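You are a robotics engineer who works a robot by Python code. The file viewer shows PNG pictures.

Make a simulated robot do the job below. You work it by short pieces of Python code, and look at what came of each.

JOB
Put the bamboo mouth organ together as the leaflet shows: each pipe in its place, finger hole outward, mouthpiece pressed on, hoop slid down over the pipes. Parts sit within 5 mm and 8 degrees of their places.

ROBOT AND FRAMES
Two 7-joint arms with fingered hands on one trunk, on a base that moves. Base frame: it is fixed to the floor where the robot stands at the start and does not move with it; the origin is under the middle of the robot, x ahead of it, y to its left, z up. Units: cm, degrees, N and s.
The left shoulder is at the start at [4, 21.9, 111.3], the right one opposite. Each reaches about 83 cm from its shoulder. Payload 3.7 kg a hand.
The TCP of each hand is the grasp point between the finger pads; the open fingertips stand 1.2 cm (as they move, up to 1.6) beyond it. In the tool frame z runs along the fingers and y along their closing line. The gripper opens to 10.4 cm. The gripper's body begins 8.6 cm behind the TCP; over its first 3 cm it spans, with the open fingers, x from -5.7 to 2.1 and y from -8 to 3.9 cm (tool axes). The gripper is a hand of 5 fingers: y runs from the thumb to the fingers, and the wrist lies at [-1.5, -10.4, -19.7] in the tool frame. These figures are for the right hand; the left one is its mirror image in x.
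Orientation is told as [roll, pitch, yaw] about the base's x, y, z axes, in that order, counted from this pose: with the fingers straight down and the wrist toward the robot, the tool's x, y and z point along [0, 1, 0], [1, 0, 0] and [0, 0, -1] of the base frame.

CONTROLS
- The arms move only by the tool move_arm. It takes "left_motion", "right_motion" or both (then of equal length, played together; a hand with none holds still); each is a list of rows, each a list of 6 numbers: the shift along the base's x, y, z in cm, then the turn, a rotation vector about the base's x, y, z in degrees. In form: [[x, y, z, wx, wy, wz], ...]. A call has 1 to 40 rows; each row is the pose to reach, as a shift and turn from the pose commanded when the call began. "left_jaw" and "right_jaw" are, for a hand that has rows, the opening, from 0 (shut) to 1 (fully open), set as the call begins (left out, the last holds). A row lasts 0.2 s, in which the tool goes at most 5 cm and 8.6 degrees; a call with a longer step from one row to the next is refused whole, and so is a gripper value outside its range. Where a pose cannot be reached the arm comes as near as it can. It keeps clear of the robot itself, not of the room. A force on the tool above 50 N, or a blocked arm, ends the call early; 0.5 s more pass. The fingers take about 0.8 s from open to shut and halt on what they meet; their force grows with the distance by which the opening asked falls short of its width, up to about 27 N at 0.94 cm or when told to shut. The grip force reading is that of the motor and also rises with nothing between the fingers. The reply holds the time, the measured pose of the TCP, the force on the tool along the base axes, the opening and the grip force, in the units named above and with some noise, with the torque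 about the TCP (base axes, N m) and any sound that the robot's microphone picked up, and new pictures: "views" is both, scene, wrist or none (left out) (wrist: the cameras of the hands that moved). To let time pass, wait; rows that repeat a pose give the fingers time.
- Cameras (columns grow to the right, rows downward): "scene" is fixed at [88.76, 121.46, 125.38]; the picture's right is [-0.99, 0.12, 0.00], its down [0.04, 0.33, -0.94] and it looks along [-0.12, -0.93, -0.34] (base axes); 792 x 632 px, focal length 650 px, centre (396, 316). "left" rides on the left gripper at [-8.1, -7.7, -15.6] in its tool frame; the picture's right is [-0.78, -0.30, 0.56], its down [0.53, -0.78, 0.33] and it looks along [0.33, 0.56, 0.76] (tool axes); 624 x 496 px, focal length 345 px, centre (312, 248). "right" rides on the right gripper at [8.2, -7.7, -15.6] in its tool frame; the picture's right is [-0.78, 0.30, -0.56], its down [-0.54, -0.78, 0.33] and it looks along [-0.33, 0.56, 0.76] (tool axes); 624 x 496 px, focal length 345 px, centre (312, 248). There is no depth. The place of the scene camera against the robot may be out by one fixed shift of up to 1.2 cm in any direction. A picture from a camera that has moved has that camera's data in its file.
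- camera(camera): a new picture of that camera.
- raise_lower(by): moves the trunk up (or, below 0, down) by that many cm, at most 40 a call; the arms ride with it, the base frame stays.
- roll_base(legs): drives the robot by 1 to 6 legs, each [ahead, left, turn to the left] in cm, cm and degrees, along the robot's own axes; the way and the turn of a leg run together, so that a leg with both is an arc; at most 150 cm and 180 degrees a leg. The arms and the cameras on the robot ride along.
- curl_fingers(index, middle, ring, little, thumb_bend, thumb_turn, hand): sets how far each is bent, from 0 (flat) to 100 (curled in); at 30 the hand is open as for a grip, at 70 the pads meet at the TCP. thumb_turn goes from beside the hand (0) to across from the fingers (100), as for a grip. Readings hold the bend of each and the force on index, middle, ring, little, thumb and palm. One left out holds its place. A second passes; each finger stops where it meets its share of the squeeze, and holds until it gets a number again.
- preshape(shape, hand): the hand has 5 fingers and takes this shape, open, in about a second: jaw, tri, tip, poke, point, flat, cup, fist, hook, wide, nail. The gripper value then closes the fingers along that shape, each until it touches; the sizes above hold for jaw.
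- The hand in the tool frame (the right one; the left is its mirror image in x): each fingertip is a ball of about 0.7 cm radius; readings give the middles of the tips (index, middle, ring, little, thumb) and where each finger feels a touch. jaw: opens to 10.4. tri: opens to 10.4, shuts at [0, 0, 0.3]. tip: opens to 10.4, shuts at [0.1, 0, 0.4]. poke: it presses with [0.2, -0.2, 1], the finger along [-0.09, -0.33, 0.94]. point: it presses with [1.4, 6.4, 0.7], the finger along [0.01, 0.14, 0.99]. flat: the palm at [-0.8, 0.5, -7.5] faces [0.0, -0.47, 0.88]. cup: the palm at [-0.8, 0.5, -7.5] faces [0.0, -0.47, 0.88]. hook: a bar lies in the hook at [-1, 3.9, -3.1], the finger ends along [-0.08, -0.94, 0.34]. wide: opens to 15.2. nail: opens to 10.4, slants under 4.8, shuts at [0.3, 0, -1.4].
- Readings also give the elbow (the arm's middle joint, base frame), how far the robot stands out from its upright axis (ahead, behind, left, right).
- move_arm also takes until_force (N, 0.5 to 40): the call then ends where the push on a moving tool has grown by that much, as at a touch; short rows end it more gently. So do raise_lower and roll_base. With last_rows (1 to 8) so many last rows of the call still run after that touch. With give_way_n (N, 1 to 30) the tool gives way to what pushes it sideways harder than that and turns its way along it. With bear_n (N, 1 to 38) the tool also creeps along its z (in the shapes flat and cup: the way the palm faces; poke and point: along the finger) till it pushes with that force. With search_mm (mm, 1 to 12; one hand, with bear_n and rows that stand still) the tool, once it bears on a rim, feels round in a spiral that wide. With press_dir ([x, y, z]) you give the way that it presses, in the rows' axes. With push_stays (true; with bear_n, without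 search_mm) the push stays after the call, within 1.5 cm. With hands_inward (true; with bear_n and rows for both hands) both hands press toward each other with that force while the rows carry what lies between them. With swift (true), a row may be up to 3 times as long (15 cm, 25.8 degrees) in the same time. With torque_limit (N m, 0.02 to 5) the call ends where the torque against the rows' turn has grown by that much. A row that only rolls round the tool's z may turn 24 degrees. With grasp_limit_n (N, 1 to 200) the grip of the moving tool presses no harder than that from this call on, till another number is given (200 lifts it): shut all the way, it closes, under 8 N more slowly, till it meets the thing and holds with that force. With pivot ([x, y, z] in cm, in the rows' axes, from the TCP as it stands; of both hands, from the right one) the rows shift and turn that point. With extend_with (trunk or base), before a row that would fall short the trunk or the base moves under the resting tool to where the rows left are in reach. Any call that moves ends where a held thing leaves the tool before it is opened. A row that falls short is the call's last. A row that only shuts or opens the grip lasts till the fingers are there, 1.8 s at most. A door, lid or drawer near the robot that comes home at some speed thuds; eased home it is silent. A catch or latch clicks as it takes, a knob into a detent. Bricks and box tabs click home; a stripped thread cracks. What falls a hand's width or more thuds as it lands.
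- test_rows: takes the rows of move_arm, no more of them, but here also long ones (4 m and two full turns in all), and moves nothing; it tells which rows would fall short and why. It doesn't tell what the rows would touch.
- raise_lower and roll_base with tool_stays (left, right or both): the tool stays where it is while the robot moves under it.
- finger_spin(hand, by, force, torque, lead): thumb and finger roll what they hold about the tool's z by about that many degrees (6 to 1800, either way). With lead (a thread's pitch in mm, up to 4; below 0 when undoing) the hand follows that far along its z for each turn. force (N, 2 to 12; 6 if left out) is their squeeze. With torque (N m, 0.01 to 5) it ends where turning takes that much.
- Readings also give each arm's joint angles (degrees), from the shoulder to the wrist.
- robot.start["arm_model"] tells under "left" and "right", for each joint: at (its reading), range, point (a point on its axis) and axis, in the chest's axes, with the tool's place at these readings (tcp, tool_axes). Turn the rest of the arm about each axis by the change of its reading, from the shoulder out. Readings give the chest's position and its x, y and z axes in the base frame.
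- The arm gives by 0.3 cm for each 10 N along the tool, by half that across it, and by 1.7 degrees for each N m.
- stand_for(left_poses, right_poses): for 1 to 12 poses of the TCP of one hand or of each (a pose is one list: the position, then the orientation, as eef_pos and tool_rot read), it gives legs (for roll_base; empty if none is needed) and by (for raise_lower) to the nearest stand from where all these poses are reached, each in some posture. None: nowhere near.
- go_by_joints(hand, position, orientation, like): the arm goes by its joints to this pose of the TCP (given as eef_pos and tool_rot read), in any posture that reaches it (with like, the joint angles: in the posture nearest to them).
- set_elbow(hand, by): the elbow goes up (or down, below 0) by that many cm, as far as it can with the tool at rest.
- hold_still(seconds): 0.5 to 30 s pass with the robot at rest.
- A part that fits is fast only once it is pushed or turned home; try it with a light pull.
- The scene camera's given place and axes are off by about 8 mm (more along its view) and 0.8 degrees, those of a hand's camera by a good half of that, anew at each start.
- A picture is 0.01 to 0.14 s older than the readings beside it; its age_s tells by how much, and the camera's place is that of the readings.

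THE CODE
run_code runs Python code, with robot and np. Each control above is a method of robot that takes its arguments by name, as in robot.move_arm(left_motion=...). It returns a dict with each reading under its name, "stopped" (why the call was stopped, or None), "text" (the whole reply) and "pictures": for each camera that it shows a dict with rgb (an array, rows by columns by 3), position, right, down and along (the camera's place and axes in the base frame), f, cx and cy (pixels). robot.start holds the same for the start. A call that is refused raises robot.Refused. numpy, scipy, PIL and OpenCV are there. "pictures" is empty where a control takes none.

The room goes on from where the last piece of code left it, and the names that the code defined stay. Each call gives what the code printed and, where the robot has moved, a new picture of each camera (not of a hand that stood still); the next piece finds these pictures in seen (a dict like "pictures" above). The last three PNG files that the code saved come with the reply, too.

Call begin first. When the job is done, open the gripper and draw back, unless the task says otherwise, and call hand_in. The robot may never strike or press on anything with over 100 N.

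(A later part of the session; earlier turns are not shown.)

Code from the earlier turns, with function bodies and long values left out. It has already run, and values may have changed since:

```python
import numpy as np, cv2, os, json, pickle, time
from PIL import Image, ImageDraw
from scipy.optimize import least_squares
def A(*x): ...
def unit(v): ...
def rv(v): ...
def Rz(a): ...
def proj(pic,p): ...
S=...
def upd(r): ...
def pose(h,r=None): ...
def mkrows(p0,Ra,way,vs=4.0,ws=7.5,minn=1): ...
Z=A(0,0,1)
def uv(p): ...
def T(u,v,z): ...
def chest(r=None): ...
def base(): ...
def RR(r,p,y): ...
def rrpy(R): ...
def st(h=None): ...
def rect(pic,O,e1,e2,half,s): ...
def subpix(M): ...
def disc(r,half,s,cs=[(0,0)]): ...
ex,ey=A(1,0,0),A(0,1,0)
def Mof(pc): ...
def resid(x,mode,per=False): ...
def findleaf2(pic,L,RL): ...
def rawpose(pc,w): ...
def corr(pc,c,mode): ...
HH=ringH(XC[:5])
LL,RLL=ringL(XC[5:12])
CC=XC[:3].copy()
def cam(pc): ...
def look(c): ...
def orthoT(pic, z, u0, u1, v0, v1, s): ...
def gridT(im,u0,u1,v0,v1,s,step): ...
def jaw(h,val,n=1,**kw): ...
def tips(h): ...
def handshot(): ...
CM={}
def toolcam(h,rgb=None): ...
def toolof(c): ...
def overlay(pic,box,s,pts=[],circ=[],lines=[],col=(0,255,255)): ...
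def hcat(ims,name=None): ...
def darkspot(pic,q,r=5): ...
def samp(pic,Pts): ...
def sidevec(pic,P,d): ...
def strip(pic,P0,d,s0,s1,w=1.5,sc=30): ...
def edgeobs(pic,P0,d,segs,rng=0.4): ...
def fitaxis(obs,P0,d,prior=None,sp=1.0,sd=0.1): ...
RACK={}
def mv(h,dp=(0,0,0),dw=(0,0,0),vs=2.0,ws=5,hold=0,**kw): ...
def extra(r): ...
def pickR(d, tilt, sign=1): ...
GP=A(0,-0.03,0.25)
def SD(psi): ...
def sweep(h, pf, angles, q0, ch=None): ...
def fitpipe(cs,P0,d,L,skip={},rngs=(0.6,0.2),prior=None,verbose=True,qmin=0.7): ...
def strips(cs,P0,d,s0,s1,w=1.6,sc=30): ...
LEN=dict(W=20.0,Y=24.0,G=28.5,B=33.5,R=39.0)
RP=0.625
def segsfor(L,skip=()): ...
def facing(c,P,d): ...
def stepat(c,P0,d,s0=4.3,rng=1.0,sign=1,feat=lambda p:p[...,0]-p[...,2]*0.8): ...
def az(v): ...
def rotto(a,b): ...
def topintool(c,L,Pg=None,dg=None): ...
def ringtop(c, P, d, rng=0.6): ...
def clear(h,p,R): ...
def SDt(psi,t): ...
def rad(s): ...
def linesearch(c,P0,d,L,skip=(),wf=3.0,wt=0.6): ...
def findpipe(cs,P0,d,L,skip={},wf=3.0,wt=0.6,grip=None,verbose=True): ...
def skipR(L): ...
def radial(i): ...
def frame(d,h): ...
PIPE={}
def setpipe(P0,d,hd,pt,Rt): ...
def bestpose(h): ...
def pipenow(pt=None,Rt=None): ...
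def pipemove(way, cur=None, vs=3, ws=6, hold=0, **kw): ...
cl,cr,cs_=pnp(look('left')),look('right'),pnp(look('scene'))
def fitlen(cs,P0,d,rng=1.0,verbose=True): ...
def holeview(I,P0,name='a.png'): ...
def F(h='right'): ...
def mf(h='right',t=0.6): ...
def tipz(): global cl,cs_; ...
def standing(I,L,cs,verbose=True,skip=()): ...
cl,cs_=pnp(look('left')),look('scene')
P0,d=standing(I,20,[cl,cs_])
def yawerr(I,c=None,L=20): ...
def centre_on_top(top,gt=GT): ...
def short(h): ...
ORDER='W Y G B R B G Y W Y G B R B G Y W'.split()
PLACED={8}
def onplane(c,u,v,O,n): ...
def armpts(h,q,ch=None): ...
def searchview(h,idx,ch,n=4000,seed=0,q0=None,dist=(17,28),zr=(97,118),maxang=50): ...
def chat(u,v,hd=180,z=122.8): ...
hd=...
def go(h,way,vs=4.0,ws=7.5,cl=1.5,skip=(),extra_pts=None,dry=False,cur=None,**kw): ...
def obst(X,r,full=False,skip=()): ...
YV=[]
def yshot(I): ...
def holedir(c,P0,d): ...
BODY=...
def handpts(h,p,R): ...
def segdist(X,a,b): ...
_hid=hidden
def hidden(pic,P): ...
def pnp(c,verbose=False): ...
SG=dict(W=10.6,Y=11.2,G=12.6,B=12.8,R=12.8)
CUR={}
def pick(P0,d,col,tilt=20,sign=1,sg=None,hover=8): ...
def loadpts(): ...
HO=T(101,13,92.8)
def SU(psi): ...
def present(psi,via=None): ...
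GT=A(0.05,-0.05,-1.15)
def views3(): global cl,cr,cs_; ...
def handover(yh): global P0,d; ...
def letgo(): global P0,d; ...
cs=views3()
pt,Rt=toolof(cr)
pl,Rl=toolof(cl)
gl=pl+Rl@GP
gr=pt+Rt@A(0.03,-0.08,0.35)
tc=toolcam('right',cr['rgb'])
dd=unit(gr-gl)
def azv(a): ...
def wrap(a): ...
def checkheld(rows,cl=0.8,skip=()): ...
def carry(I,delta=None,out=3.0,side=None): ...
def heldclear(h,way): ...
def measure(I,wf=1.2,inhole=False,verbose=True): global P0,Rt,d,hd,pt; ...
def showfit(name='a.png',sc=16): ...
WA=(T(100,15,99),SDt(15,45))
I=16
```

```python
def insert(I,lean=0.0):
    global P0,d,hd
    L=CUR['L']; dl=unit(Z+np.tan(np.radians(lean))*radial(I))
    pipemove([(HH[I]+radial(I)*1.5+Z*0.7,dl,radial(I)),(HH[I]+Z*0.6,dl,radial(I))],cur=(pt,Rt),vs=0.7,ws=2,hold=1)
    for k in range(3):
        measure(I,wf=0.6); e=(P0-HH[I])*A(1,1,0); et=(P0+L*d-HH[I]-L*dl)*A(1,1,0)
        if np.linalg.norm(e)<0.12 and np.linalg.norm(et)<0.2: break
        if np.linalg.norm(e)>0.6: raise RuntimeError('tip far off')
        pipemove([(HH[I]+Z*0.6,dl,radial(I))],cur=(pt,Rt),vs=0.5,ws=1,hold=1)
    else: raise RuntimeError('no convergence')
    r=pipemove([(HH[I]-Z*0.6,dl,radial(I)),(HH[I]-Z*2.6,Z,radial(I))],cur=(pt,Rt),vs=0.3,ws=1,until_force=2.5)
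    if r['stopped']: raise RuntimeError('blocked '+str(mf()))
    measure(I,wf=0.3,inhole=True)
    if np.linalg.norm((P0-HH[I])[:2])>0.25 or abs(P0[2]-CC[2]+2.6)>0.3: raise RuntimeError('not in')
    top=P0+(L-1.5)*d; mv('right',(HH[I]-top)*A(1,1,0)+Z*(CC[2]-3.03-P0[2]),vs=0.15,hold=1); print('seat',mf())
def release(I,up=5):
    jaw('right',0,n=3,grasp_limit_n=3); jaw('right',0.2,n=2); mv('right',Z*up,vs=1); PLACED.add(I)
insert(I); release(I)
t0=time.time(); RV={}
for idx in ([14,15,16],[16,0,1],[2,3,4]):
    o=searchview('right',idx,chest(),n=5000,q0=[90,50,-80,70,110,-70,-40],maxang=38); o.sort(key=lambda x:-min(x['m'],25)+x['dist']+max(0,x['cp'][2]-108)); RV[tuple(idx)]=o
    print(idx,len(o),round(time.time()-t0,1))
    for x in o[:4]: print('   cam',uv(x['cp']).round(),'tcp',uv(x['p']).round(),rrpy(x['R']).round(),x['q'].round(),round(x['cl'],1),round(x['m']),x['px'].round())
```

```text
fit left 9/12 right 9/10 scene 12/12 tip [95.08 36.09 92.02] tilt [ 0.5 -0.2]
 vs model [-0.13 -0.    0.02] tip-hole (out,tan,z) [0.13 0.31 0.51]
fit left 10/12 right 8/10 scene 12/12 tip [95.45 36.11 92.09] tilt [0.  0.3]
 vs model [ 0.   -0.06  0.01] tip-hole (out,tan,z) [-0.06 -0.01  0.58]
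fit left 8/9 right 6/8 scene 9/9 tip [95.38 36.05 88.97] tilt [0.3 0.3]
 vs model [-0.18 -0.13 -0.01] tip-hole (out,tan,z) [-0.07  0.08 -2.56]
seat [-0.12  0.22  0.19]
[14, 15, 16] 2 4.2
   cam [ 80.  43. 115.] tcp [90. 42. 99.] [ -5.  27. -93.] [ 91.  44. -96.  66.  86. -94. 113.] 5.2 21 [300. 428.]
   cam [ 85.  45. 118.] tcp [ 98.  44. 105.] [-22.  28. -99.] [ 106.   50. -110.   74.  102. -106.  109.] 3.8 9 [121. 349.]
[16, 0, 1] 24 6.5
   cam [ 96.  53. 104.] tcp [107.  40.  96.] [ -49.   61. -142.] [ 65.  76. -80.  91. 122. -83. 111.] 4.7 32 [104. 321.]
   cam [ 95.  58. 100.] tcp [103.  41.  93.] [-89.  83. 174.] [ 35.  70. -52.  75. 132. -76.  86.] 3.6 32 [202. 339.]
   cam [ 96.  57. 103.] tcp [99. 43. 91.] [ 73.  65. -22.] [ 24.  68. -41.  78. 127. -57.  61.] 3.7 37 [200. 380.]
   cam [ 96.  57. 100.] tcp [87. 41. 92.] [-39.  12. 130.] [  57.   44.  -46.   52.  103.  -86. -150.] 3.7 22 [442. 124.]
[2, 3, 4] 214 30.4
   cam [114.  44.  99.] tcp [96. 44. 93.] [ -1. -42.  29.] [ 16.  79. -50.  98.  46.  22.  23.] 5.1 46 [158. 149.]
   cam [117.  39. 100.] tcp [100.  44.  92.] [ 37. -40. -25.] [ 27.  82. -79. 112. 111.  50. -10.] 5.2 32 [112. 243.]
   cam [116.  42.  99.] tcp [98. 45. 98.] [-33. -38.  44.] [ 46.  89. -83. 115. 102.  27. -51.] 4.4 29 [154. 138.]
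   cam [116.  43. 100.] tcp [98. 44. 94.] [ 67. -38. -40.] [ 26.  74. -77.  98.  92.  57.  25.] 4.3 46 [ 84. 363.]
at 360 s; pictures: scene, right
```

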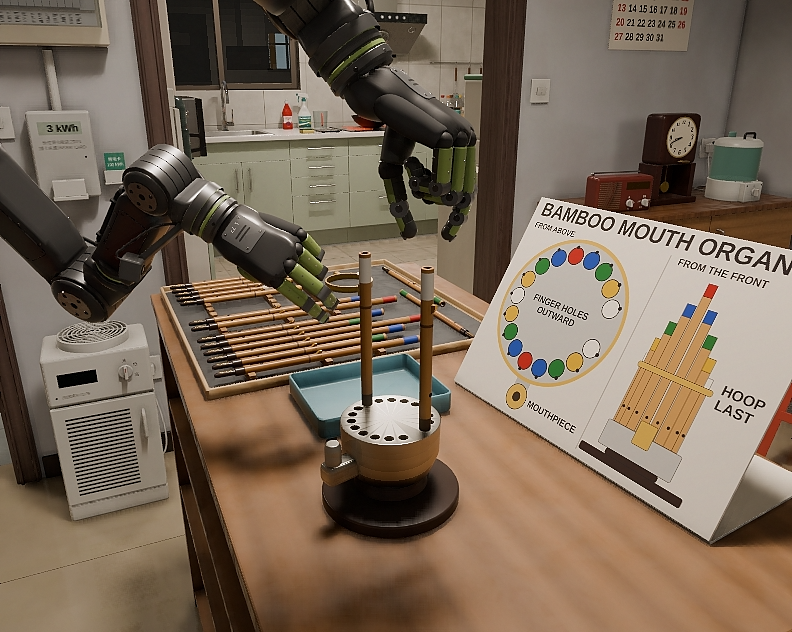

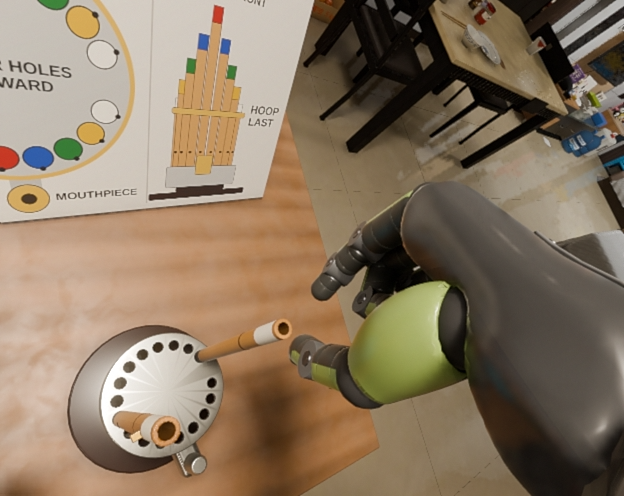

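```python
def ztop(): return CC[2]-3+max(LEN[ORDER[i]] for i in PLACED)
def yawrep(c,idx):
    out={}
    for i in idx:
        if i not in PLACED: continue
        m=facing(c,HH[i],Z); va=wrap(az(m)-az(radial(i)))
        if abs(va)>48 or hidden(c,HH[i]+4*Z): continue
        h2,inf=holedir(c,HH[i]-3*Z,Z); e=round(wrap(az(h2)-az(radial(i))),1); out[i]=(e,round(va),inf['q'],inf['s'],inf['n'])
    print('yaw',c['cam'],' '.join('%d:%+.1f(v%d q%.2f s%.2f n%d)'%(i,*v) for i,v in out.items())); return out
RA=(T(90,44,99),RR(-5,27,-93)); RA2=(T(97,47,97),RR(-5,35,-125))
p,R=pose('right')
go('right',[(T(95,47,max(p[2],ztop()+4)),RR(0,15,-50)),(T(92,47,105),RA[1]),RA]); st('right')
c1=pnp(look('right')); yawrep(c1,range(17))
go('right',[RA2]); st('right'); c2=pnp(look('right')); yawrep(c2,range(17))
hcat(strips([c1,c2,cs_],HH[16]-3*Z,Z,2,20,1.6,22),'a.png')
```

```text
right uv [89.99 44.18 98.87] rpy [ -5.   26.9 -92.8] F [-0.3  0.3  0.5] op 2.14 q [ 105   42 -122   66  101  -82  110] elb [118.  50. 128.]
yaw right 16:-8.8(v28 q0.54 s6.92 n4)
OFF by 0.51 0.4 ["right joints allow a turn about the tool's z of: [70.0, -100.0]"]
right uv [96.54 46.79 97.04] rpy [  -4.7   34.7 -124.7] F [1.1 0.8 0.9] op 2.14 q [ 107   62 -121   87  101  -78  144] elb [126.  57. 127.]
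yaw right 16:-2.5(v-17 q0.61 s6.94 n2)
at 364 s; pictures: scene, right, a.png
```

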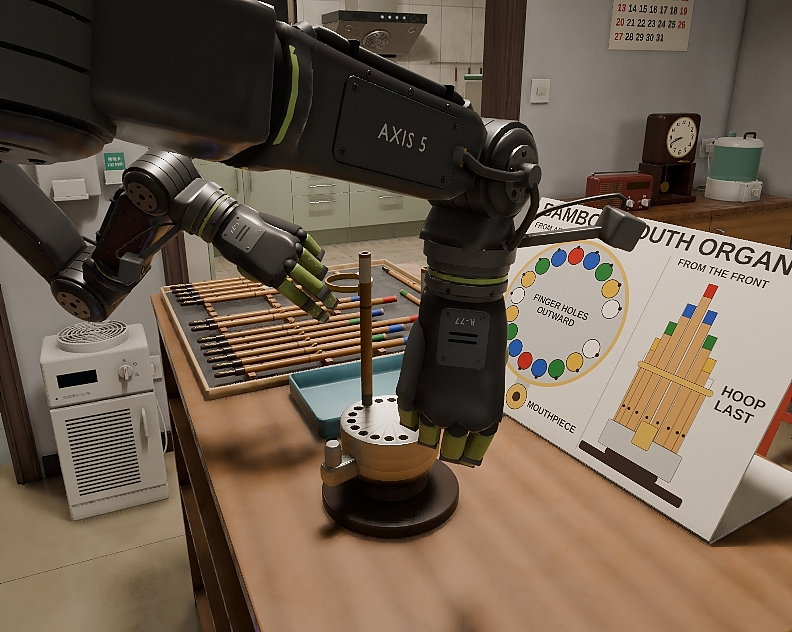

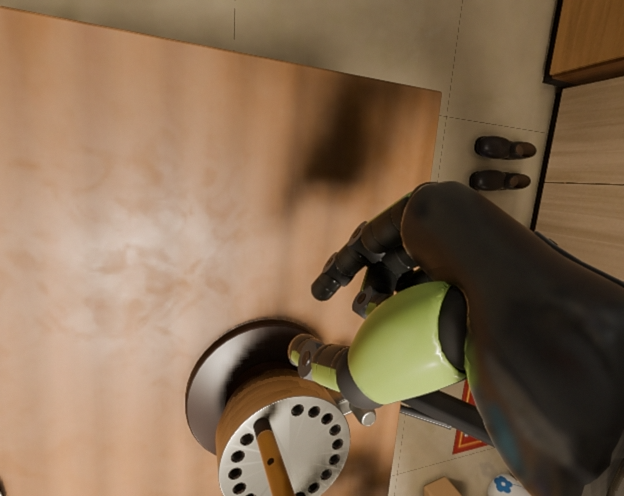

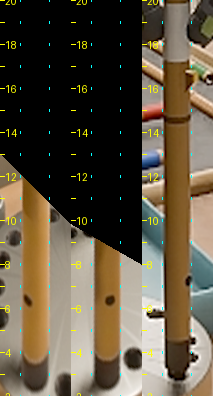

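```python
def campose_for(h,azc,dist,zc,px,roll,tgt=None):
    # camera at azimuth azc from the chest; roll: hand yaw guess, refined so that the target falls on pixel px
    t,Mc=CM[h]; cp=CC+azv(azc)*dist; cp[2]=zc; tg=CC+azv(azc)*4+Z*5 if tgt is None else tgt
    dc=unit(Mc@A((px[0]-312)/345.3,(px[1]-248)/345.3,1)); R=rv(rotto(roll@dc,unit(tg-cp)))@roll
    return cp-R@t,R
RVs=[c1,c2]
for azc,R_0,px in [(-70,RR(-5,35,-125),(170,330)),(-52,RR(-5,35,-110),(170,330)),(-35,RR(-5,30,-93),(170,330))]:
    tg=campose_for('right',azc,19,113,px,R_0); print(uv(tg[0]),rrpy(tg[1]).round(),obst(*handpts('right',*tg),full=True))
    try: go('right',tg); RVs.append(pnp(look('right'),True)); yawrep(RVs[-1],range(17))
    except RuntimeError as e: print(str(e)[:200])
hcat(strips(RVs,HH[16]-3*Z,Z,4,9,1.1,80),'a.png')
```

```text
[102.47  40.64 101.53] [ -31.   39. -134.] (1.9006218581912915, 'pipes')
OFF by 0.59 0.2 ["right joints allow a turn about the tool's z of: [70.0, -110.0]"]
pnp right 12 0 [-0.01  0.01  0.02 -0.06  0.01  0.05]
yaw right 16:-5.9(v-20 q0.59 s6.94 n5)
[ 99.86  41.49 101.75] [ -32.   37. -118.] (1.6878123126429148, 'pipes')
pnp right 13 0 [-0.07  0.01  0.09 -0.05  0.04  0.02]
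yaw right 16:-6.3(v5 q0.61 s6.94 n5)
[ 97.31  41.56 101.92] [ -32.   36. -103.] (1.6283282159093648, 'pipes')
pnp right 11 0 [-0.03  0.11  0.08 -0.   -0.04  0.07]
yaw right 16:-8.5(v27 q0.56 s6.93 n5)
at 367 s; pictures: scene, right, a.png
```

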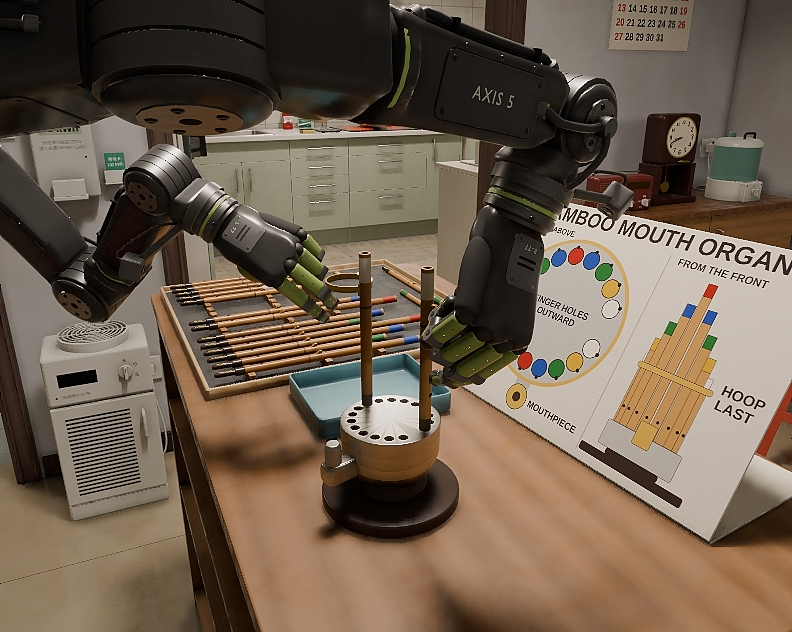

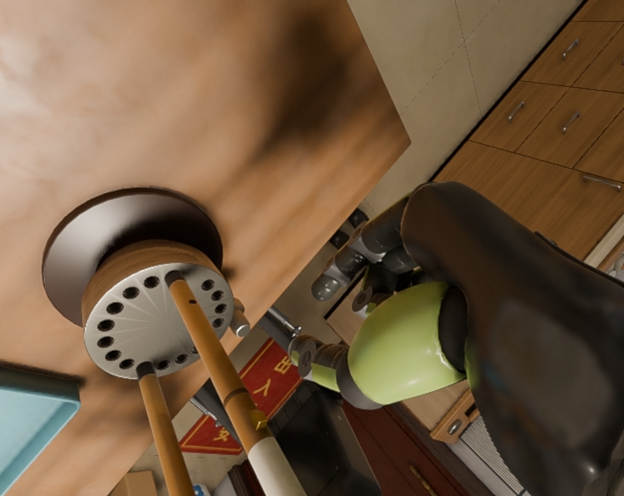

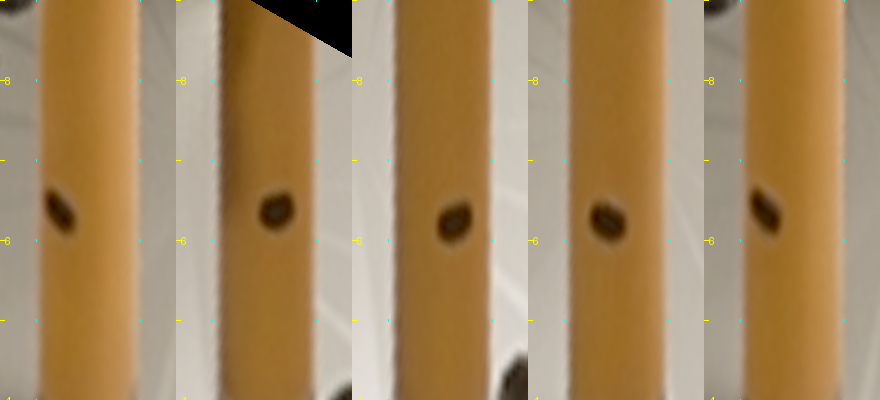

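```python
RP=0.61
def rightup(yaw=0,pos=None):
    p,R=pose('right'); zt=ztop()+4; out=unit((p-CC)*A(1,1,0)); way=[]
    if p[2]<zt:
        if np.linalg.norm((p-CC)[:2])>7: way+=[(p+out*4,R),(A(*(p+out*4)[:2],zt+2),R)]
        else: way+=[(A(p[0],p[1],zt),R)]
    y0=rrpy(R)[2]
    way+=[(None,RR(0,10,(y0+yaw)/2))] if abs(y0-yaw)>90 else []
    way+=[((pos if pos is not None else A(*(way[-1][0] if way and way[-1][0] is not None else p)[:2],max(zt+2,p[2]))),RR(0,0,yaw))]
    go('right',way)
def centre_on_top(top,verbose=True):
    c=look('right'); pt,Rt=toolof(c); tp=Rt.T@(top-pt); tc=toolcam('right',c['rgb']); pp,q=ringtop(tc,tp,A(0,0,1.),rng=0.5)
    if verbose: print('top in tool',tp,'seen',pp,round(q,2))
    return (pp if q>0.75 else tp),Rt
def pinchpose(I,yaw,verbose=False):
    top=HH[I]+Z*(LEN[ORDER[I]]-3)
    if S['last']['right_opening']>2.3 or S['last']['right_opening']<1.7: jaw('right',0.2)
    rightup(yaw,A(top[0],top[1],max(ztop()+3,top[2]+3)))
    R=RR(0,0,yaw); c_=min(obst(*handpts('right',top-R@GT+Z*dz,R),skip=(I,))[0] for dz in np.arange(0,max(ztop()-top[2],0)+3,0.7))
    if c_<0.35: raise RuntimeError('pinch clearance %.2f'%c_)
    p,_=pose('right')
    if p[2]>top[2]+3.5: mv('right',Z*(top[2]+3-p[2]),vs=1.5)
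    pp,Rt=centre_on_top(top,verbose); e=pp-GT; mv('right',Rt@A(e[0],e[1],0.8),vs=1); r=mv('right',Rt@A(0,0,e[2]-0.8),vs=0.6,until_force=2.5)
    if r['stopped']: raise RuntimeError('touch')
    pp,Rt=centre_on_top(top,verbose); e=(pp-GT)*A(1,1,0)
    if 0.06<np.linalg.norm(e)<0.35: mv('right',Rt@e,hold=1)
go('left',(T(95,18,97),SDt(-10,55)))
pinchpose(8,20,True)
def ye(I=8):
    return np.mean([wrap(az(holedir(look('left'),HH[I]-3*Z,Z)[0])-az(radial(I))) for k in range(1)])
for name,val,lim in [('pos1.0',0.096,200),('pos0.8',0.077,200),('lim1.5',0,1.5),('lim4',0,4)]:
    for k in range(3):
        e0=ye(); jaw('right',val,n=3,grasp_limit_n=lim); s1=short('right'); e1=ye()
        tw=-np.clip(e1,-6,6); mv('right',dw=(0,0,tw),ws=2,hold=1); e2=ye(); jaw('right',0.2,n=2); e3=ye()
        print(name,'start %.1f close %+.1f twist %.1f got %+.1f open %+.1f end %.1f'%(e0,e1-e0,tw,e2-e1,e3-e2,e3),s1)
```

```text
top in tool [ 0.19 -0.02  2.85] seen [ 0.22 -0.11  2.85] 0.93
top in tool [-0.09  0.18 -1.21] seen [ 0.05  0.01 -1.21] 0.83
pos1.0 start -8.7 close +22.0 twist -6.0 got -8.6 open -19.9 end -15.2 op 1.15 gf 4.2 ff [2.9, 2.8] [[0.1, 1.04, 0.38], [0.0, -1.19, 0.23]]
pos1.0 start -23.3 close +30.1 twist -6.0 got -5.8 open -22.5 end -21.5 op 1.06 gf 3.1 ff [3.2, 3.0] [[0.05, 0.98, 0.46], [0.01, -1.33, 0.31]]
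pos1.0 start -29.2 close +32.4 twist -3.2 got -14.0 open -5.5 end -16.3 op 0.72 gf 2.2 ff [2.1, 1.4] [[0.12, 0.48, 0.28], [0.08, -0.78, 0.19]]
pos0.8 start -27.1 close +23.9 twist 3.3 got +1.7 open -19.2 end -20.7 op 1.03 gf 9.0 ff [8.0, 7.9] [[0.07, 1.15, 0.22], [0.03, -0.98, 0.18]]
pos0.8 start -28.4 close +32.3 twist -3.9 got -7.0 open -21.8 end -24.9 op 1.15 gf 9.2 ff [7.2, 7.4] [[0.16, 0.95, 0.39], [0.01, -1.23, 0.19]]
pos0.8 start -24.9 close -7.8 twist 6.0 got +6.9 open +7.0 end -18.8 op 1.03 gf 6.7 ff [5.9, 6.1] [[0.11, 1.03, 0.38], [0.05, -1.1, 0.32]]
lim1.5 start -18.8 close +20.8 twist -2.1 got -0.7 open -21.8 end -20.4 op 1.03 gf 1.5 ff [1.2, 1.2] [[0.08, 1.11, 0.43], [-0.02, -1.27, 0.25]]
lim1.5 start -20.1 close +26.0 twist -5.9 got -23.3 open -6.7 end -24.0 op 0.87 gf 1.2 ff [1.5, 1.5] [[0.05, 0.92, 0.46], [0.02, -1.42, 0.31]]
lim1.5 start -24.2 close -0.6 twist 6.0 got +5.3 open -0.7 end -20.2 op 0.62 gf 1.6 ff [1.7, 1.8] [[0.14, 1.16, 0.38], [-0.07, -1.21, 0.43]]
lim4 start -20.2 close +19.2 twist 1.1 got -0.0 open -28.8 end -29.9 op 0.25 gf 3.3 ff [4.0, 3.8] [[0.04, 1.11, 0.56], [0.03, -1.09, 0.35]]
lim4 start -20.8 close +18.9 twist 1.9 got -16.8 open +0.4 end -18.4 op 0.70 gf 3.8 ff [4.2, 4.1] [[0.12, 1.06, 0.37], [-0.04, -1.13, 0.28]]
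lim4 start -18.3 close +22.8 twist -4.5 got -20.1 open -16.4 end -32.0 op 0.34 gf 3.9 ff [4.7, 4.3] [[0.19, 0.9, 0.47], [-0.02, -1.3, 0.24]]
at 425 s; pictures: scene, right, left
```

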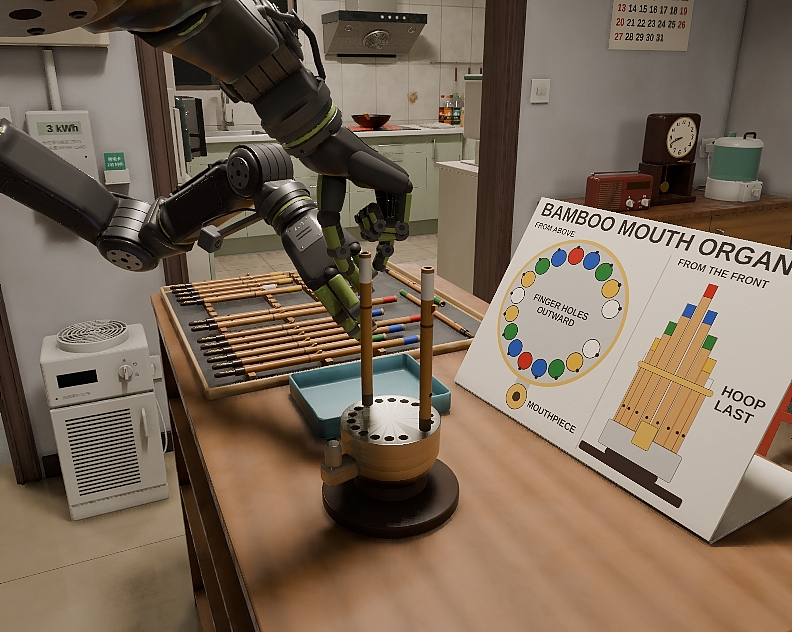

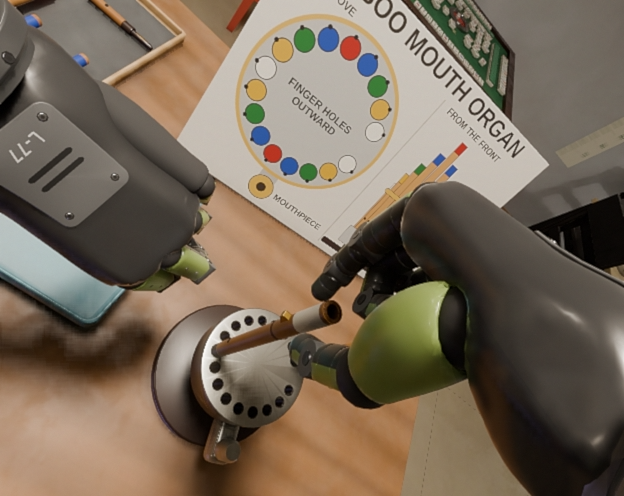

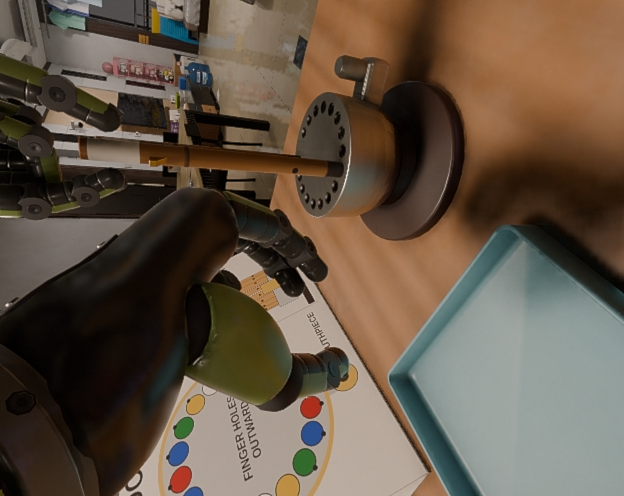

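```python
def arcoff(c,P0,d,s0,r,feat,thm=58,rng=0.45):
    # lateral offset of the axis from the shape of a ring-shaped boundary (dark below/above set by feat)
    m=facing(c,P0+s0*d,d); n=np.cross(d,m); v=unit(c['position']-P0-s0*d); te=(v@d)/np.sqrt(1-(v@d)**2); off=0.; ds=0.
    th=np.radians(np.arange(-thm,thm+.1,4)); ce=np.sqrt(1-(v@d)**2); pxs=np.linalg.norm(c['position']-P0)/c['f']/ce
    for it in range(4):
        ss=s0+ds+np.arange(-rng-0.2,rng+0.2,0.01)/max(ce,0.5)*(1 if it<2 else 0.6)
        pr=np.nan_to_num(samp(c,P0+off*n+ss[:,None,None]*d+r*(np.cos(th)[None,:,None]*m+np.sin(th)[None,:,None]*n)))
        f=feat(pr).astype(np.float32); g=np.gradient(cv2.GaussianBlur(f,(1,0),sigmaX=0.01,sigmaY=0.7*pxs/(ss[1]-ss[0])),axis=0); g[:12]=0; g[-12:]=0
        k=np.argmax(g,0); w=np.clip(g-0.5*g.max(0),0,None)*(np.abs(np.arange(len(ss))[:,None]-k)<25); sb=(w*ss[:,None]).sum(0)/(w.sum(0)+1e-9)-s0-ds
        so=least_squares(lambda z:(z[0]-z[1]*np.tan(th)*te+z[2]*(1/np.cos(th)-1)*te-sb)*np.cos(th),[np.median(sb),0,0],loss='cauchy',f_scale=0.02)
        ds+=so.x[0]; off+=np.clip(so.x[1],-0.12,0.12)
    return off,ds,float(np.median(np.abs(so.fun))),n
def holeang(c,Pc,d,rh=0.605):
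    m=facing(c,Pc+7*d,d); n=np.cross(d,m)
    ss=np.arange(5.4,8.6,0.02); tt=np.arange(-0.8,0.801,0.01); O=Pc+0.55*m
    pr=np.nan_to_num(samp(c,O+ss[:,None,None]*d+tt[None,:,None]*n)); f=pr[...,0]-pr[...,2]
    bg=np.median(f,0,keepdims=True); b0=np.median(bg[0,40:121]); g=((bg-f)/np.maximum(bg,0.6*b0+1)).astype(np.float32); g[:,np.abs(tt)>0.64]=0
    gs=cv2.GaussianBlur(g,(0,0),sigmaX=9,sigmaY=6); gs[(ss<6.2)|(ss>7.8)]=0; i,j=np.unravel_index(np.argmax(gs),gs.shape); s,t=ss[i],tt[j]
    for _ in range(4):
        w=np.clip(g-0.25*gs[i,j],0,None)*(np.hypot((ss[:,None]-s)/0.45,(tt[None]-t)/0.32)<1); W_=w.sum()+1e-9; s=(w.sum(1)@ss)/W_; t=(w.sum(0)@tt)/W_
    X=O+s*d+t*n; o=c['position']; r=unit(X-o); a=o-Pc; a2=a-d*(a@d); r2=r-d*(r@d)
    b=a2@r2/(r2@r2); disc_=b*b-(a2@a2-rh*rh)/(r2@r2); lam=-b-np.sqrt(max(disc_,0)); Xh=a+lam*r; sh=Xh@d
    return unit(Xh-sh*d),float(gs[i,j]),float(sh)
ftop=lambda p:p[...,0]-0.7*p[...,2]
fbot=lambda p:-p.mean(-1)
for I_,VV in ((8,[YV[i] for i in (0,1,4,5,6,7,8)]),(16,RVs)):
  for c in VV:
    Pb=HH[I_]-3*Z; o1,ds1,e1,n=arcoff(c,Pb,Z,4.4,0.6,ftop); o2,ds2,e2,_=arcoff(c,Pb,Z,3.0,0.575,fbot)
    ob=[o for o in edgeobs(c,Pb,Z,[(4.7,5.6,RP),(5.6,6.5,RP),(7.5,8.5,RP),(8.5,9.4,RP)],0.25)]; o3=np.median([o['c']*(o['n']@n) for o in ob]) if ob else np.nan
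    ob=edgeobs(c,Pb,Z,[(3.3,4.1,0.575)],0.25); o4=ob[0]['c']*(ob[0]['n']@n) if ob else np.nan
    Y=lambda o:round(wrap(az(holeang(c,Pb+np.nan_to_num(o)*n,Z)[0])-az(radial(I_))),1)
    print(I_,'view %d el %d'%(wrap(az(facing(c,Pb,Z))-az(radial(I_))),np.degrees(np.arcsin(unit(c['position']-HH[I_])[2]))),'off top %.3f (%.2f,%.3f) bot %.3f (%.2f,%.3f) side %.3f collar %.3f'%(o1,ds1,e1,o2,ds2,e2,o3,o4),'yaw',Y(0),Y(o1),Y(o2),Y(o3),Y(o4))
```

```text
8 view 37 el 26 off top 0.035 (-0.00,0.006) bot 0.049 (0.01,0.003) side -0.020 collar 0.010 yaw 2.1 -2.1 -3.9 4.4 0.9
8 view 17 el 66 off top 0.033 (-0.12,0.009) bot 0.012 (-0.09,0.009) side 0.015 collar -0.020 yaw 2.3 -0.9 1.1 0.9 4.3
8 view -1 el 57 off top 0.060 (-0.07,0.006) bot 0.028 (-0.06,0.005) side 0.020 collar -0.000 yaw 4.0 -1.7 1.3 2.1 4.0
8 view -23 el 56 off top 0.051 (-0.02,0.004) bot 0.037 (-0.03,0.006) side 0.020 collar 0.020 yaw 4.3 -1.1 0.4 2.1 2.1
8 view -6 el 45 off top 0.073 (-0.01,0.003) bot -0.119 (-0.54,0.007) side 0.020 collar 0.030 yaw 4.8 -2.2 16.6 2.8 1.9
8 view 13 el 31 off top 0.090 (0.02,0.003) bot 0.300 (-0.30,0.010) side 0.010 collar 0.040 yaw 4.9 -3.8 -26.8 4.0 1.1
8 view 30 el 24 off top 0.089 (-0.01,0.002) bot 0.480 (-0.33,0.005) side -0.020 collar 0.030 yaw 4.6 -5.4 77.7 6.7 1.3
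16 view 27 el 53 off top -0.033 (-0.08,0.004) bot -0.030 (-0.02,0.004) side 0.005 collar -0.010 yaw -6.7 -2.9 -3.3 -7.3 -5.6
16 view -16 el 49 off top 0.013 (-0.09,0.002) bot -0.297 (-0.09,0.023) side 0.025 collar 0.020 yaw -2.5 -3.8 30.4 -5.0 -4.5
16 view -19 el 55 off top 0.010 (-0.10,0.005) bot -0.142 (-0.06,0.024) side 0.025 collar 0.010 yaw -2.9 -3.8 12.0 -5.3 -3.9
16 view 4 el 55 off top -0.023 (-0.09,0.005) bot -0.070 (-0.04,0.009) side 0.010 collar -0.000 yaw -4.3 -2.0 2.4 -5.2 -4.3
16 view 26 el 54 off top -0.029 (-0.07,0.006) bot -0.027 (-0.02,0.005) side 0.015 collar -0.000 yaw -5.6 -2.4 -2.6 -7.4 -5.6
at 425 s; pictures: none, as the robot has not moved
```

```python
def holeang(c,Pc,d,rh=0.605,feat=lambda p:p[...,0]):
    m=facing(c,Pc+7*d,d); n=np.cross(d,m)
    ss=np.arange(5.4,8.6,0.02); tt=np.arange(-0.8,0.801,0.01); O=Pc+0.55*m
    pr=np.nan_to_num(samp(c,O+ss[:,None,None]*d+tt[None,:,None]*n)); f=feat(pr)
    bg=np.median(f,0,keepdims=True); b0=np.median(bg[0,40:121]); g=((bg-f)/np.maximum(bg,0.6*b0+1)).astype(np.float32); g[:,np.abs(tt)>0.62]=0
    gs=cv2.GaussianBlur(g,(0,0),sigmaX=9,sigmaY=6); gs[(ss<6.2)|(ss>7.8)]=0; i,j=np.unravel_index(np.argmax(gs),gs.shape); s,t=ss[i],tt[j]
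    for _ in range(4):
        w=np.clip(g-0.3*gs[i,j],0,0.5*gs[i,j])*(np.hypot((ss[:,None]-s)/0.45,(tt[None]-t)/0.32)<1); W_=w.sum()+1e-9; s=(w.sum(1)@ss)/W_; t=(w.sum(0)@tt)/W_
    X=O+s*d+t*n; o=c['position']; r=unit(X-o); a=o-Pc; a2=a-d*(a@d); r2=r-d*(r@d)
    b=a2@r2/(r2@r2); disc_=b*b-(a2@a2-rh*rh)/(r2@r2); lam=-b-np.sqrt(max(disc_,0)); Xh=a+lam*r; sh=Xh@d
    return unit(Xh-sh*d),float(gs[i,j]),float(sh)
for I_,VV in ((8,[YV[i] for i in (0,1,4,5,6,7,8)]),(16,RVs)):
  for c in VV:
    Pb=HH[I_]-3*Z; out=[]
    for ch_ in (0,1,2):
        ft=lambda p:p[...,ch_]
        o1,ds1,e1,n=arcoff(c,Pb,Z,4.4,0.6,ft if ch_<2 else (lambda p:p[...,0]),thm=58 if ch_<2 else 45)
        fh=ft if ch_<2 else (lambda p:p[...,0])
        Y=lambda o:round(wrap(az(holeang(c,Pb+o*n,Z,feat=fh)[0])-az(radial(I_))),1)
        out.append('o %.3f y0 %.1f y %.1f |'%(o1,Y(0),Y(o1)))
    print(I_,'view %d el %d'%(wrap(az(facing(c,Pb,Z))-az(radial(I_))),np.degrees(np.arcsin(unit(c['position']-HH[I_])[2]))),*out)
hcat(strips([YV[4],YV[6],YV[7],RVs[3]][:3],HH[8]-3*Z,Z,1.8,8,1.1,110)+strips([RVs[3]],HH[16]-3*Z,Z,1.8,8,1.1,110),'a.png')
```

```text
8 view 37 el 26 o 0.026 y0 -0.8 y -2.0 | o 0.031 y0 -1.4 y -2.7 | o -0.008 y0 -0.8 y -0.6 |
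8 view 17 el 66 o 0.031 y0 1.8 y -1.3 | o 0.032 y0 1.7 y -1.4 | o 0.031 y0 1.8 y -1.3 |
8 view -1 el 57 o 0.050 y0 2.5 y -2.2 | o 0.047 y0 2.4 y -2.1 | o 0.051 y0 2.5 y -2.3 |
8 view -23 el 56 o 0.050 y0 4.1 y -1.2 | o 0.049 y0 4.1 y -1.0 | o 0.053 y0 4.1 y -1.5 |
8 view -6 el 45 o 0.070 y0 4.9 y -1.9 | o 0.069 y0 4.9 y -1.7 | o 0.080 y0 4.9 y -2.8 |
8 view 13 el 31 o 0.095 y0 4.2 y -5.1 | o 0.094 y0 4.2 y -5.1 | o 0.105 y0 4.2 y -6.1 |
8 view 30 el 24 o 0.083 y0 4.1 y -5.1 | o 0.076 y0 4.1 y -4.4 | o 0.082 y0 4.1 y -5.0 |
16 view 27 el 53 o -0.026 y0 -7.4 y -4.3 | o -0.024 y0 -7.5 y -4.8 | o -0.027 y0 -7.4 y -4.2 |
16 view -16 el 49 o 0.016 y0 -2.4 y -4.0 | o 0.017 y0 -2.4 y -4.1 | o 0.012 y0 -2.4 y -3.6 |
16 view -19 el 55 o 0.011 y0 -2.9 y -4.1 | o 0.012 y0 -3.1 y -4.2 | o 0.014 y0 -2.9 y -4.3 |
16 view 4 el 55 o -0.012 y0 -5.0 y -3.8 | o -0.009 y0 -5.1 y -4.2 | o -0.010 y0 -5.0 y -3.9 |
16 view 26 el 54 o -0.018 y0 -6.1 y -4.1 | o -0.015 y0 -6.1 y -4.4 | o -0.019 y0 -6.1 y -4.0 |
at 425 s; pictures: a.png
```

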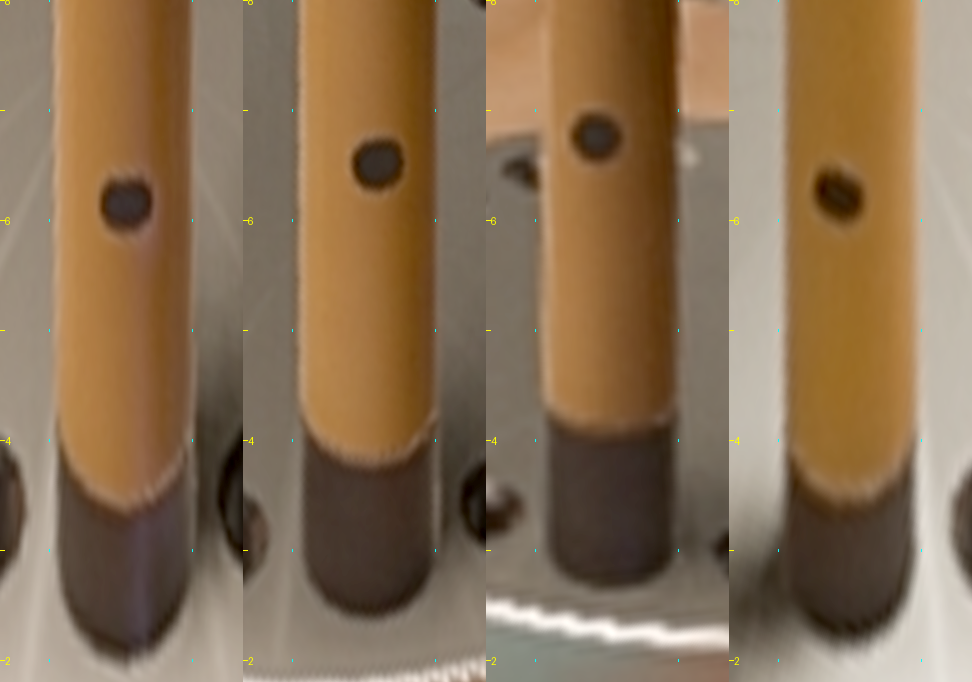

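```python
def yawone(c,i,full=False):
    Pb=HH[i]-3*Z; el=np.degrees(np.arcsin(unit(c['position']-HH[i])[2]))
    o1,ds1,e1,n=arcoff(c,Pb,Z,4.4,0.6,lambda p:p[...,0]); os_=[0.];ws=[0.4]
    ok=el>38 and e1<0.02 and abs(o1)<0.2
    if ok: os_.append(o1); ws.append(1.2)
    ref=o1 if ok else 0
    for sg_ in ([(4.7,5.6,RP),(5.6,6.5,RP),(7.5,8.5,RP),(8.5,9.4,RP)],[(3.3,4.1,0.575)]):
        ob=[o['c']*(o['n']@n) for o in edgeobs(c,Pb+ref*n,Z,sg_,0.1) if o['q']>0.7 and abs(o['w']-1.2)<0.13]
        if ob and abs(np.median(ob))<0.07: os_.append(ref+np.median(ob)); ws.append(0.6)
    o=np.average(os_,weights=ws); h2,q,s=holeang(c,Pb+o*n,Z)
    e=wrap(az(h2)-az(radial(i)))
    return (e,q,s,np.round(os_[1:],2)) if full else e
def yawrep(c,idx=range(17),maxv=36):
    out={}
    for i in idx:
        if i not in PLACED: continue
        va=wrap(az(facing(c,HH[i],Z))-az(radial(i)))
        if abs(va)>maxv or _hid(c,HH[i]+4*Z) or _hid(c,HH[i]+Z): continue
        e,q,s,os_=yawone(c,i,True); out[i]=e; print('  yaw %s pipe %d: %+.1f (view %d q %.2f s %.2f)'%(c['cam'],i,e,va,q,s),os_)
    return out
go('left',(T(90,17,96),RR(0,0,-50))); yawrep(pnp(look('left')))
def ye(I=8): return yawone(pnp(look('left')),I)
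for name,val,lim in [('pos1.0',0.096,200),('pos0.8',0.077,200),('lim1.5',0,1.5),('lim4',0,4)]:
    for k in range(3):
        e0=ye(); jaw('right',val,n=3,grasp_limit_n=lim); e1=ye()
        tw=-np.clip(e1,-10,10); mv('right',dw=(0,0,tw),ws=2,hold=1); e2=ye(); jaw('right',0.2,n=2); e3=ye()
        print(name,'start %.1f close %+.1f twist %.1f got %+.1f open %+.1f end %.1f'%(e0,e1-e0,tw,e2-e1,e3-e2,e3))
```

```text
yaw left pipe 8: -18.6 (view -1 q 0.64 s 6.97) [ 0.04  0.01 -0.01]
pos1.0 start -18.4 close +3.7 twist 10.0 got +8.6 open -2.4 end -8.6
pos1.0 start -8.7 close +0.0 twist 8.6 got +5.9 open +0.4 end -2.3
pos1.0 start -2.1 close -3.5 twist 5.6 got +3.1 open +0.2 end -2.3
STOPPED stopped in row 5 (right hand): the held thing left the tool; the commanded pose is now the measured one
pos0.8 start -2.3 close -7.9 twist 10.0 got +2.7 open +2.1 end -5.4
pos0.8 start -5.4 close -7.9 twist 10.0 got -1.6 open +3.5 end -11.5
pos0.8 start -11.6 close -7.4 twist 10.0 got -0.7 open +4.7 end -15.0
lim1.5 start -14.9 close -7.6 twist 10.0 got +0.0 open +8.6 end -14.0
lim1.5 start -13.8 close -8.5 twist 10.0 got -2.7 open +10.4 end -14.6
lim1.5 start -14.7 close -8.2 twist 10.0 got -0.2 open +7.8 end -15.2
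lim4 start -15.3 close -7.8 twist 10.0 got -0.7 open +8.4 end -15.4
lim4 start -15.6 close -3.5 twist 10.0 got -4.0 open +7.5 end -15.6
lim4 start -15.7 close -7.4 twist 10.0 got -1.0 open +8.1 end -16.1
at 479 s; pictures: scene, right, left
```

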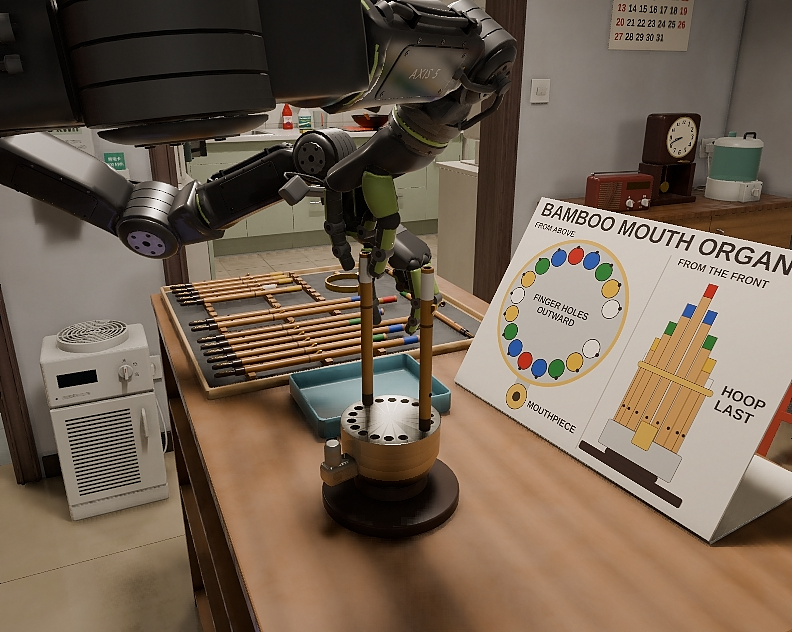

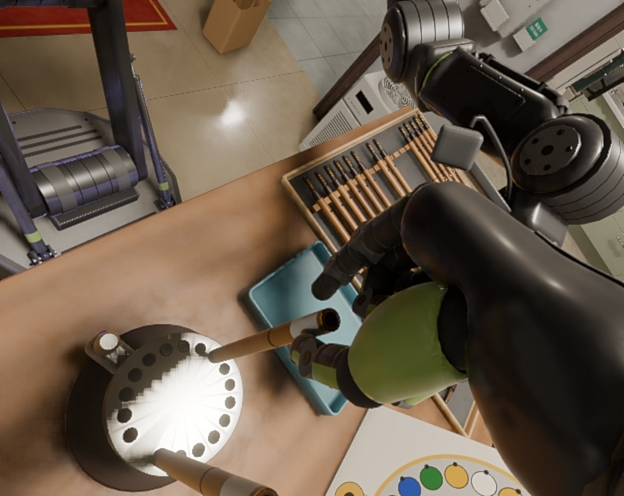

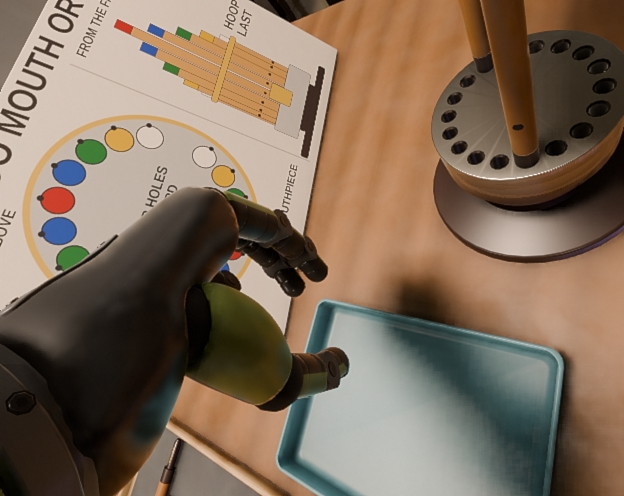

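```python
mv('right',Z*4,vs=1); st('right')
def pinchpose(I,yaw,gt=None,verbose=False):
    gt=GT if gt is None else gt
    top=HH[I]+Z*(LEN[ORDER[I]]-3)
    if S['last']['right_opening']>2.3 or S['last']['right_opening']<1.7: jaw('right',0.2)
    p,R_=pose('right'); R=RR(0,0,yaw)
    if np.linalg.norm((p-top)[:2])<0.6 and p[2]<top[2]+1: mv('right',Z*3,vs=1)
    rightup(yaw,A(top[0],top[1],max(ztop()+2.5,top[2]+2.5)))
    c_=min(obst(*handpts('right',top-R@gt+Z*dz,R),skip=(I,))[0] for dz in np.arange(0,max(ztop()-top[2],0)+3,0.7))
    if c_<0.35: raise RuntimeError('pinch clearance %.2f'%c_)
    p,_=pose('right')
    if p[2]>top[2]+3.2: mv('right',Z*(top[2]+2.5-p[2]),vs=1.5)
    pp,Rt=centre_on_top(top,verbose); e=pp-gt; mv('right',Rt@A(e[0],e[1],0.5),vs=1); r=mv('right',Rt@A(0,0,e[2]-0.5),vs=0.6,until_force=2.5,hold=1)
    if r['stopped']: raise RuntimeError('touch')
    for k in range(2):
        pp,Rt=centre_on_top(top,verbose); e=(pp-gt)*A(1,1,0)
        if not 0.05<np.linalg.norm(e)<0.4: break
        mv('right',Rt@e,hold=1)
    return pp
def centre_on_top(top,verbose=True):
    c=pnp(look('right')); pt,Rt=toolof(c); tp=Rt.T@(top-pt); tc=toolcam('right',c['rgb']); pp,q=ringtop(tc,tp,A(0,0,1.),rng=0.45)
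    if verbose: print('top in tool',tp,'seen',pp,round(q,2))
    return (pp if q>0.72 else tp),Rt
def rightup(yaw=0,pos=None):
    p,R=pose('right'); zt=ztop()+2.2; out=unit((p-CC)*A(1,1,0)); way=[]
    if p[2]<zt-0.5:
        if np.linalg.norm((p-CC)[:2])>7: way+=[(p+out*3,R),(A(*(p+out*3)[:2],zt+3),R)]
        else: way+=[(A(p[0],p[1],zt),R)]
    y0=rrpy(R)[2]
    way+=[(None,RR(0,0,(y0+yaw)/2))] if abs(y0-yaw)>90 else []
    way+=[((pos if pos is not None else A(p[0],p[1],max(zt+3,p[2]))),RR(0,0,yaw))]
    go('right',way,cl=0.6)
for gx in (0.05,-0.07,0.17,0.05):
    pp=pinchpose(8,15,A(gx,-0.05,-1.15)); e0=ye(); jaw('right',0,n=3,grasp_limit_n=4); e1=ye(); p1=centre_on_top(HH[8]+17*Z,False)[0]; s1=short('right')
    tw=-np.clip(e1,-16,16); mv('right',dw=(0,0,tw),ws=2,hold=1); e2=ye(); p2=centre_on_top(HH[8]+17*Z,False)[0]; jaw('right',0.2,n=2); e3=ye()
    print(gx,pp,p1,p2,'start %.1f close %+.1f twist %.1f got %+.1f open %+.1f end %.1f'%(e0,e1-e0,tw,e2-e1,e3-e2,e3),s1)
```

```text
right uv [ 98.8   28.46 111.51] rpy [  0.1  -0.7 116.9] F [ 0.2 -0.1  0.1] op 2.12 q [104  45 -97  79 136 -90 -82] elb [118.  52. 128.]
0.05 [ 0.01  0.02 -1.14] [ 0.02 -0.12 -1.19] [ 0.06 -0.15 -1.26] start -16.0 close +0.6 twist 15.5 got +14.4 open +0.5 end -0.6 op 0.89 gf 4.1 ff [4.2, 4.2] [[0.08, 1.15, 0.41], [-0.03, -1.2, 0.33]]
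-0.07 [-0.09 -0.04 -1.16] [-0.22 -0.23 -1.1 ] [-0.26 -0.2  -1.12] start -0.7 close -6.0 twist 6.7 got +5.3 open -2.6 end -4.0 op 0.32 gf 3.1 ff [3.9, 4.0] [[0.15, 0.9, 0.48], [0.01, -1.32, 0.43]]
0.17 [ 0.15 -0.09 -1.06] [ 0.18 -0.13 -1.06] [ 0.17 -0.14 -1.05] start -3.9 close +3.8 twist 0.1 got +0.3 open -0.5 end -0.3 op 0.64 gf 4.1 ff [5.2, 5.1] [[0.12, 1.01, 0.65], [0.0, -1.19, 0.31]]
0.05 [ 0.08  0.03 -1.03] [ 0.09 -0.14 -1.07] [ 0.07 -0.14 -1.08] start -0.4 close +3.7 twist -3.3 got -2.8 open -1.1 end -0.6 op 0.57 gf 3.7 ff [4.6, 4.5] [[0.13, 1.15, 0.55], [-0.02, -1.12, 0.23]]
at 518 s; pictures: scene, right
```

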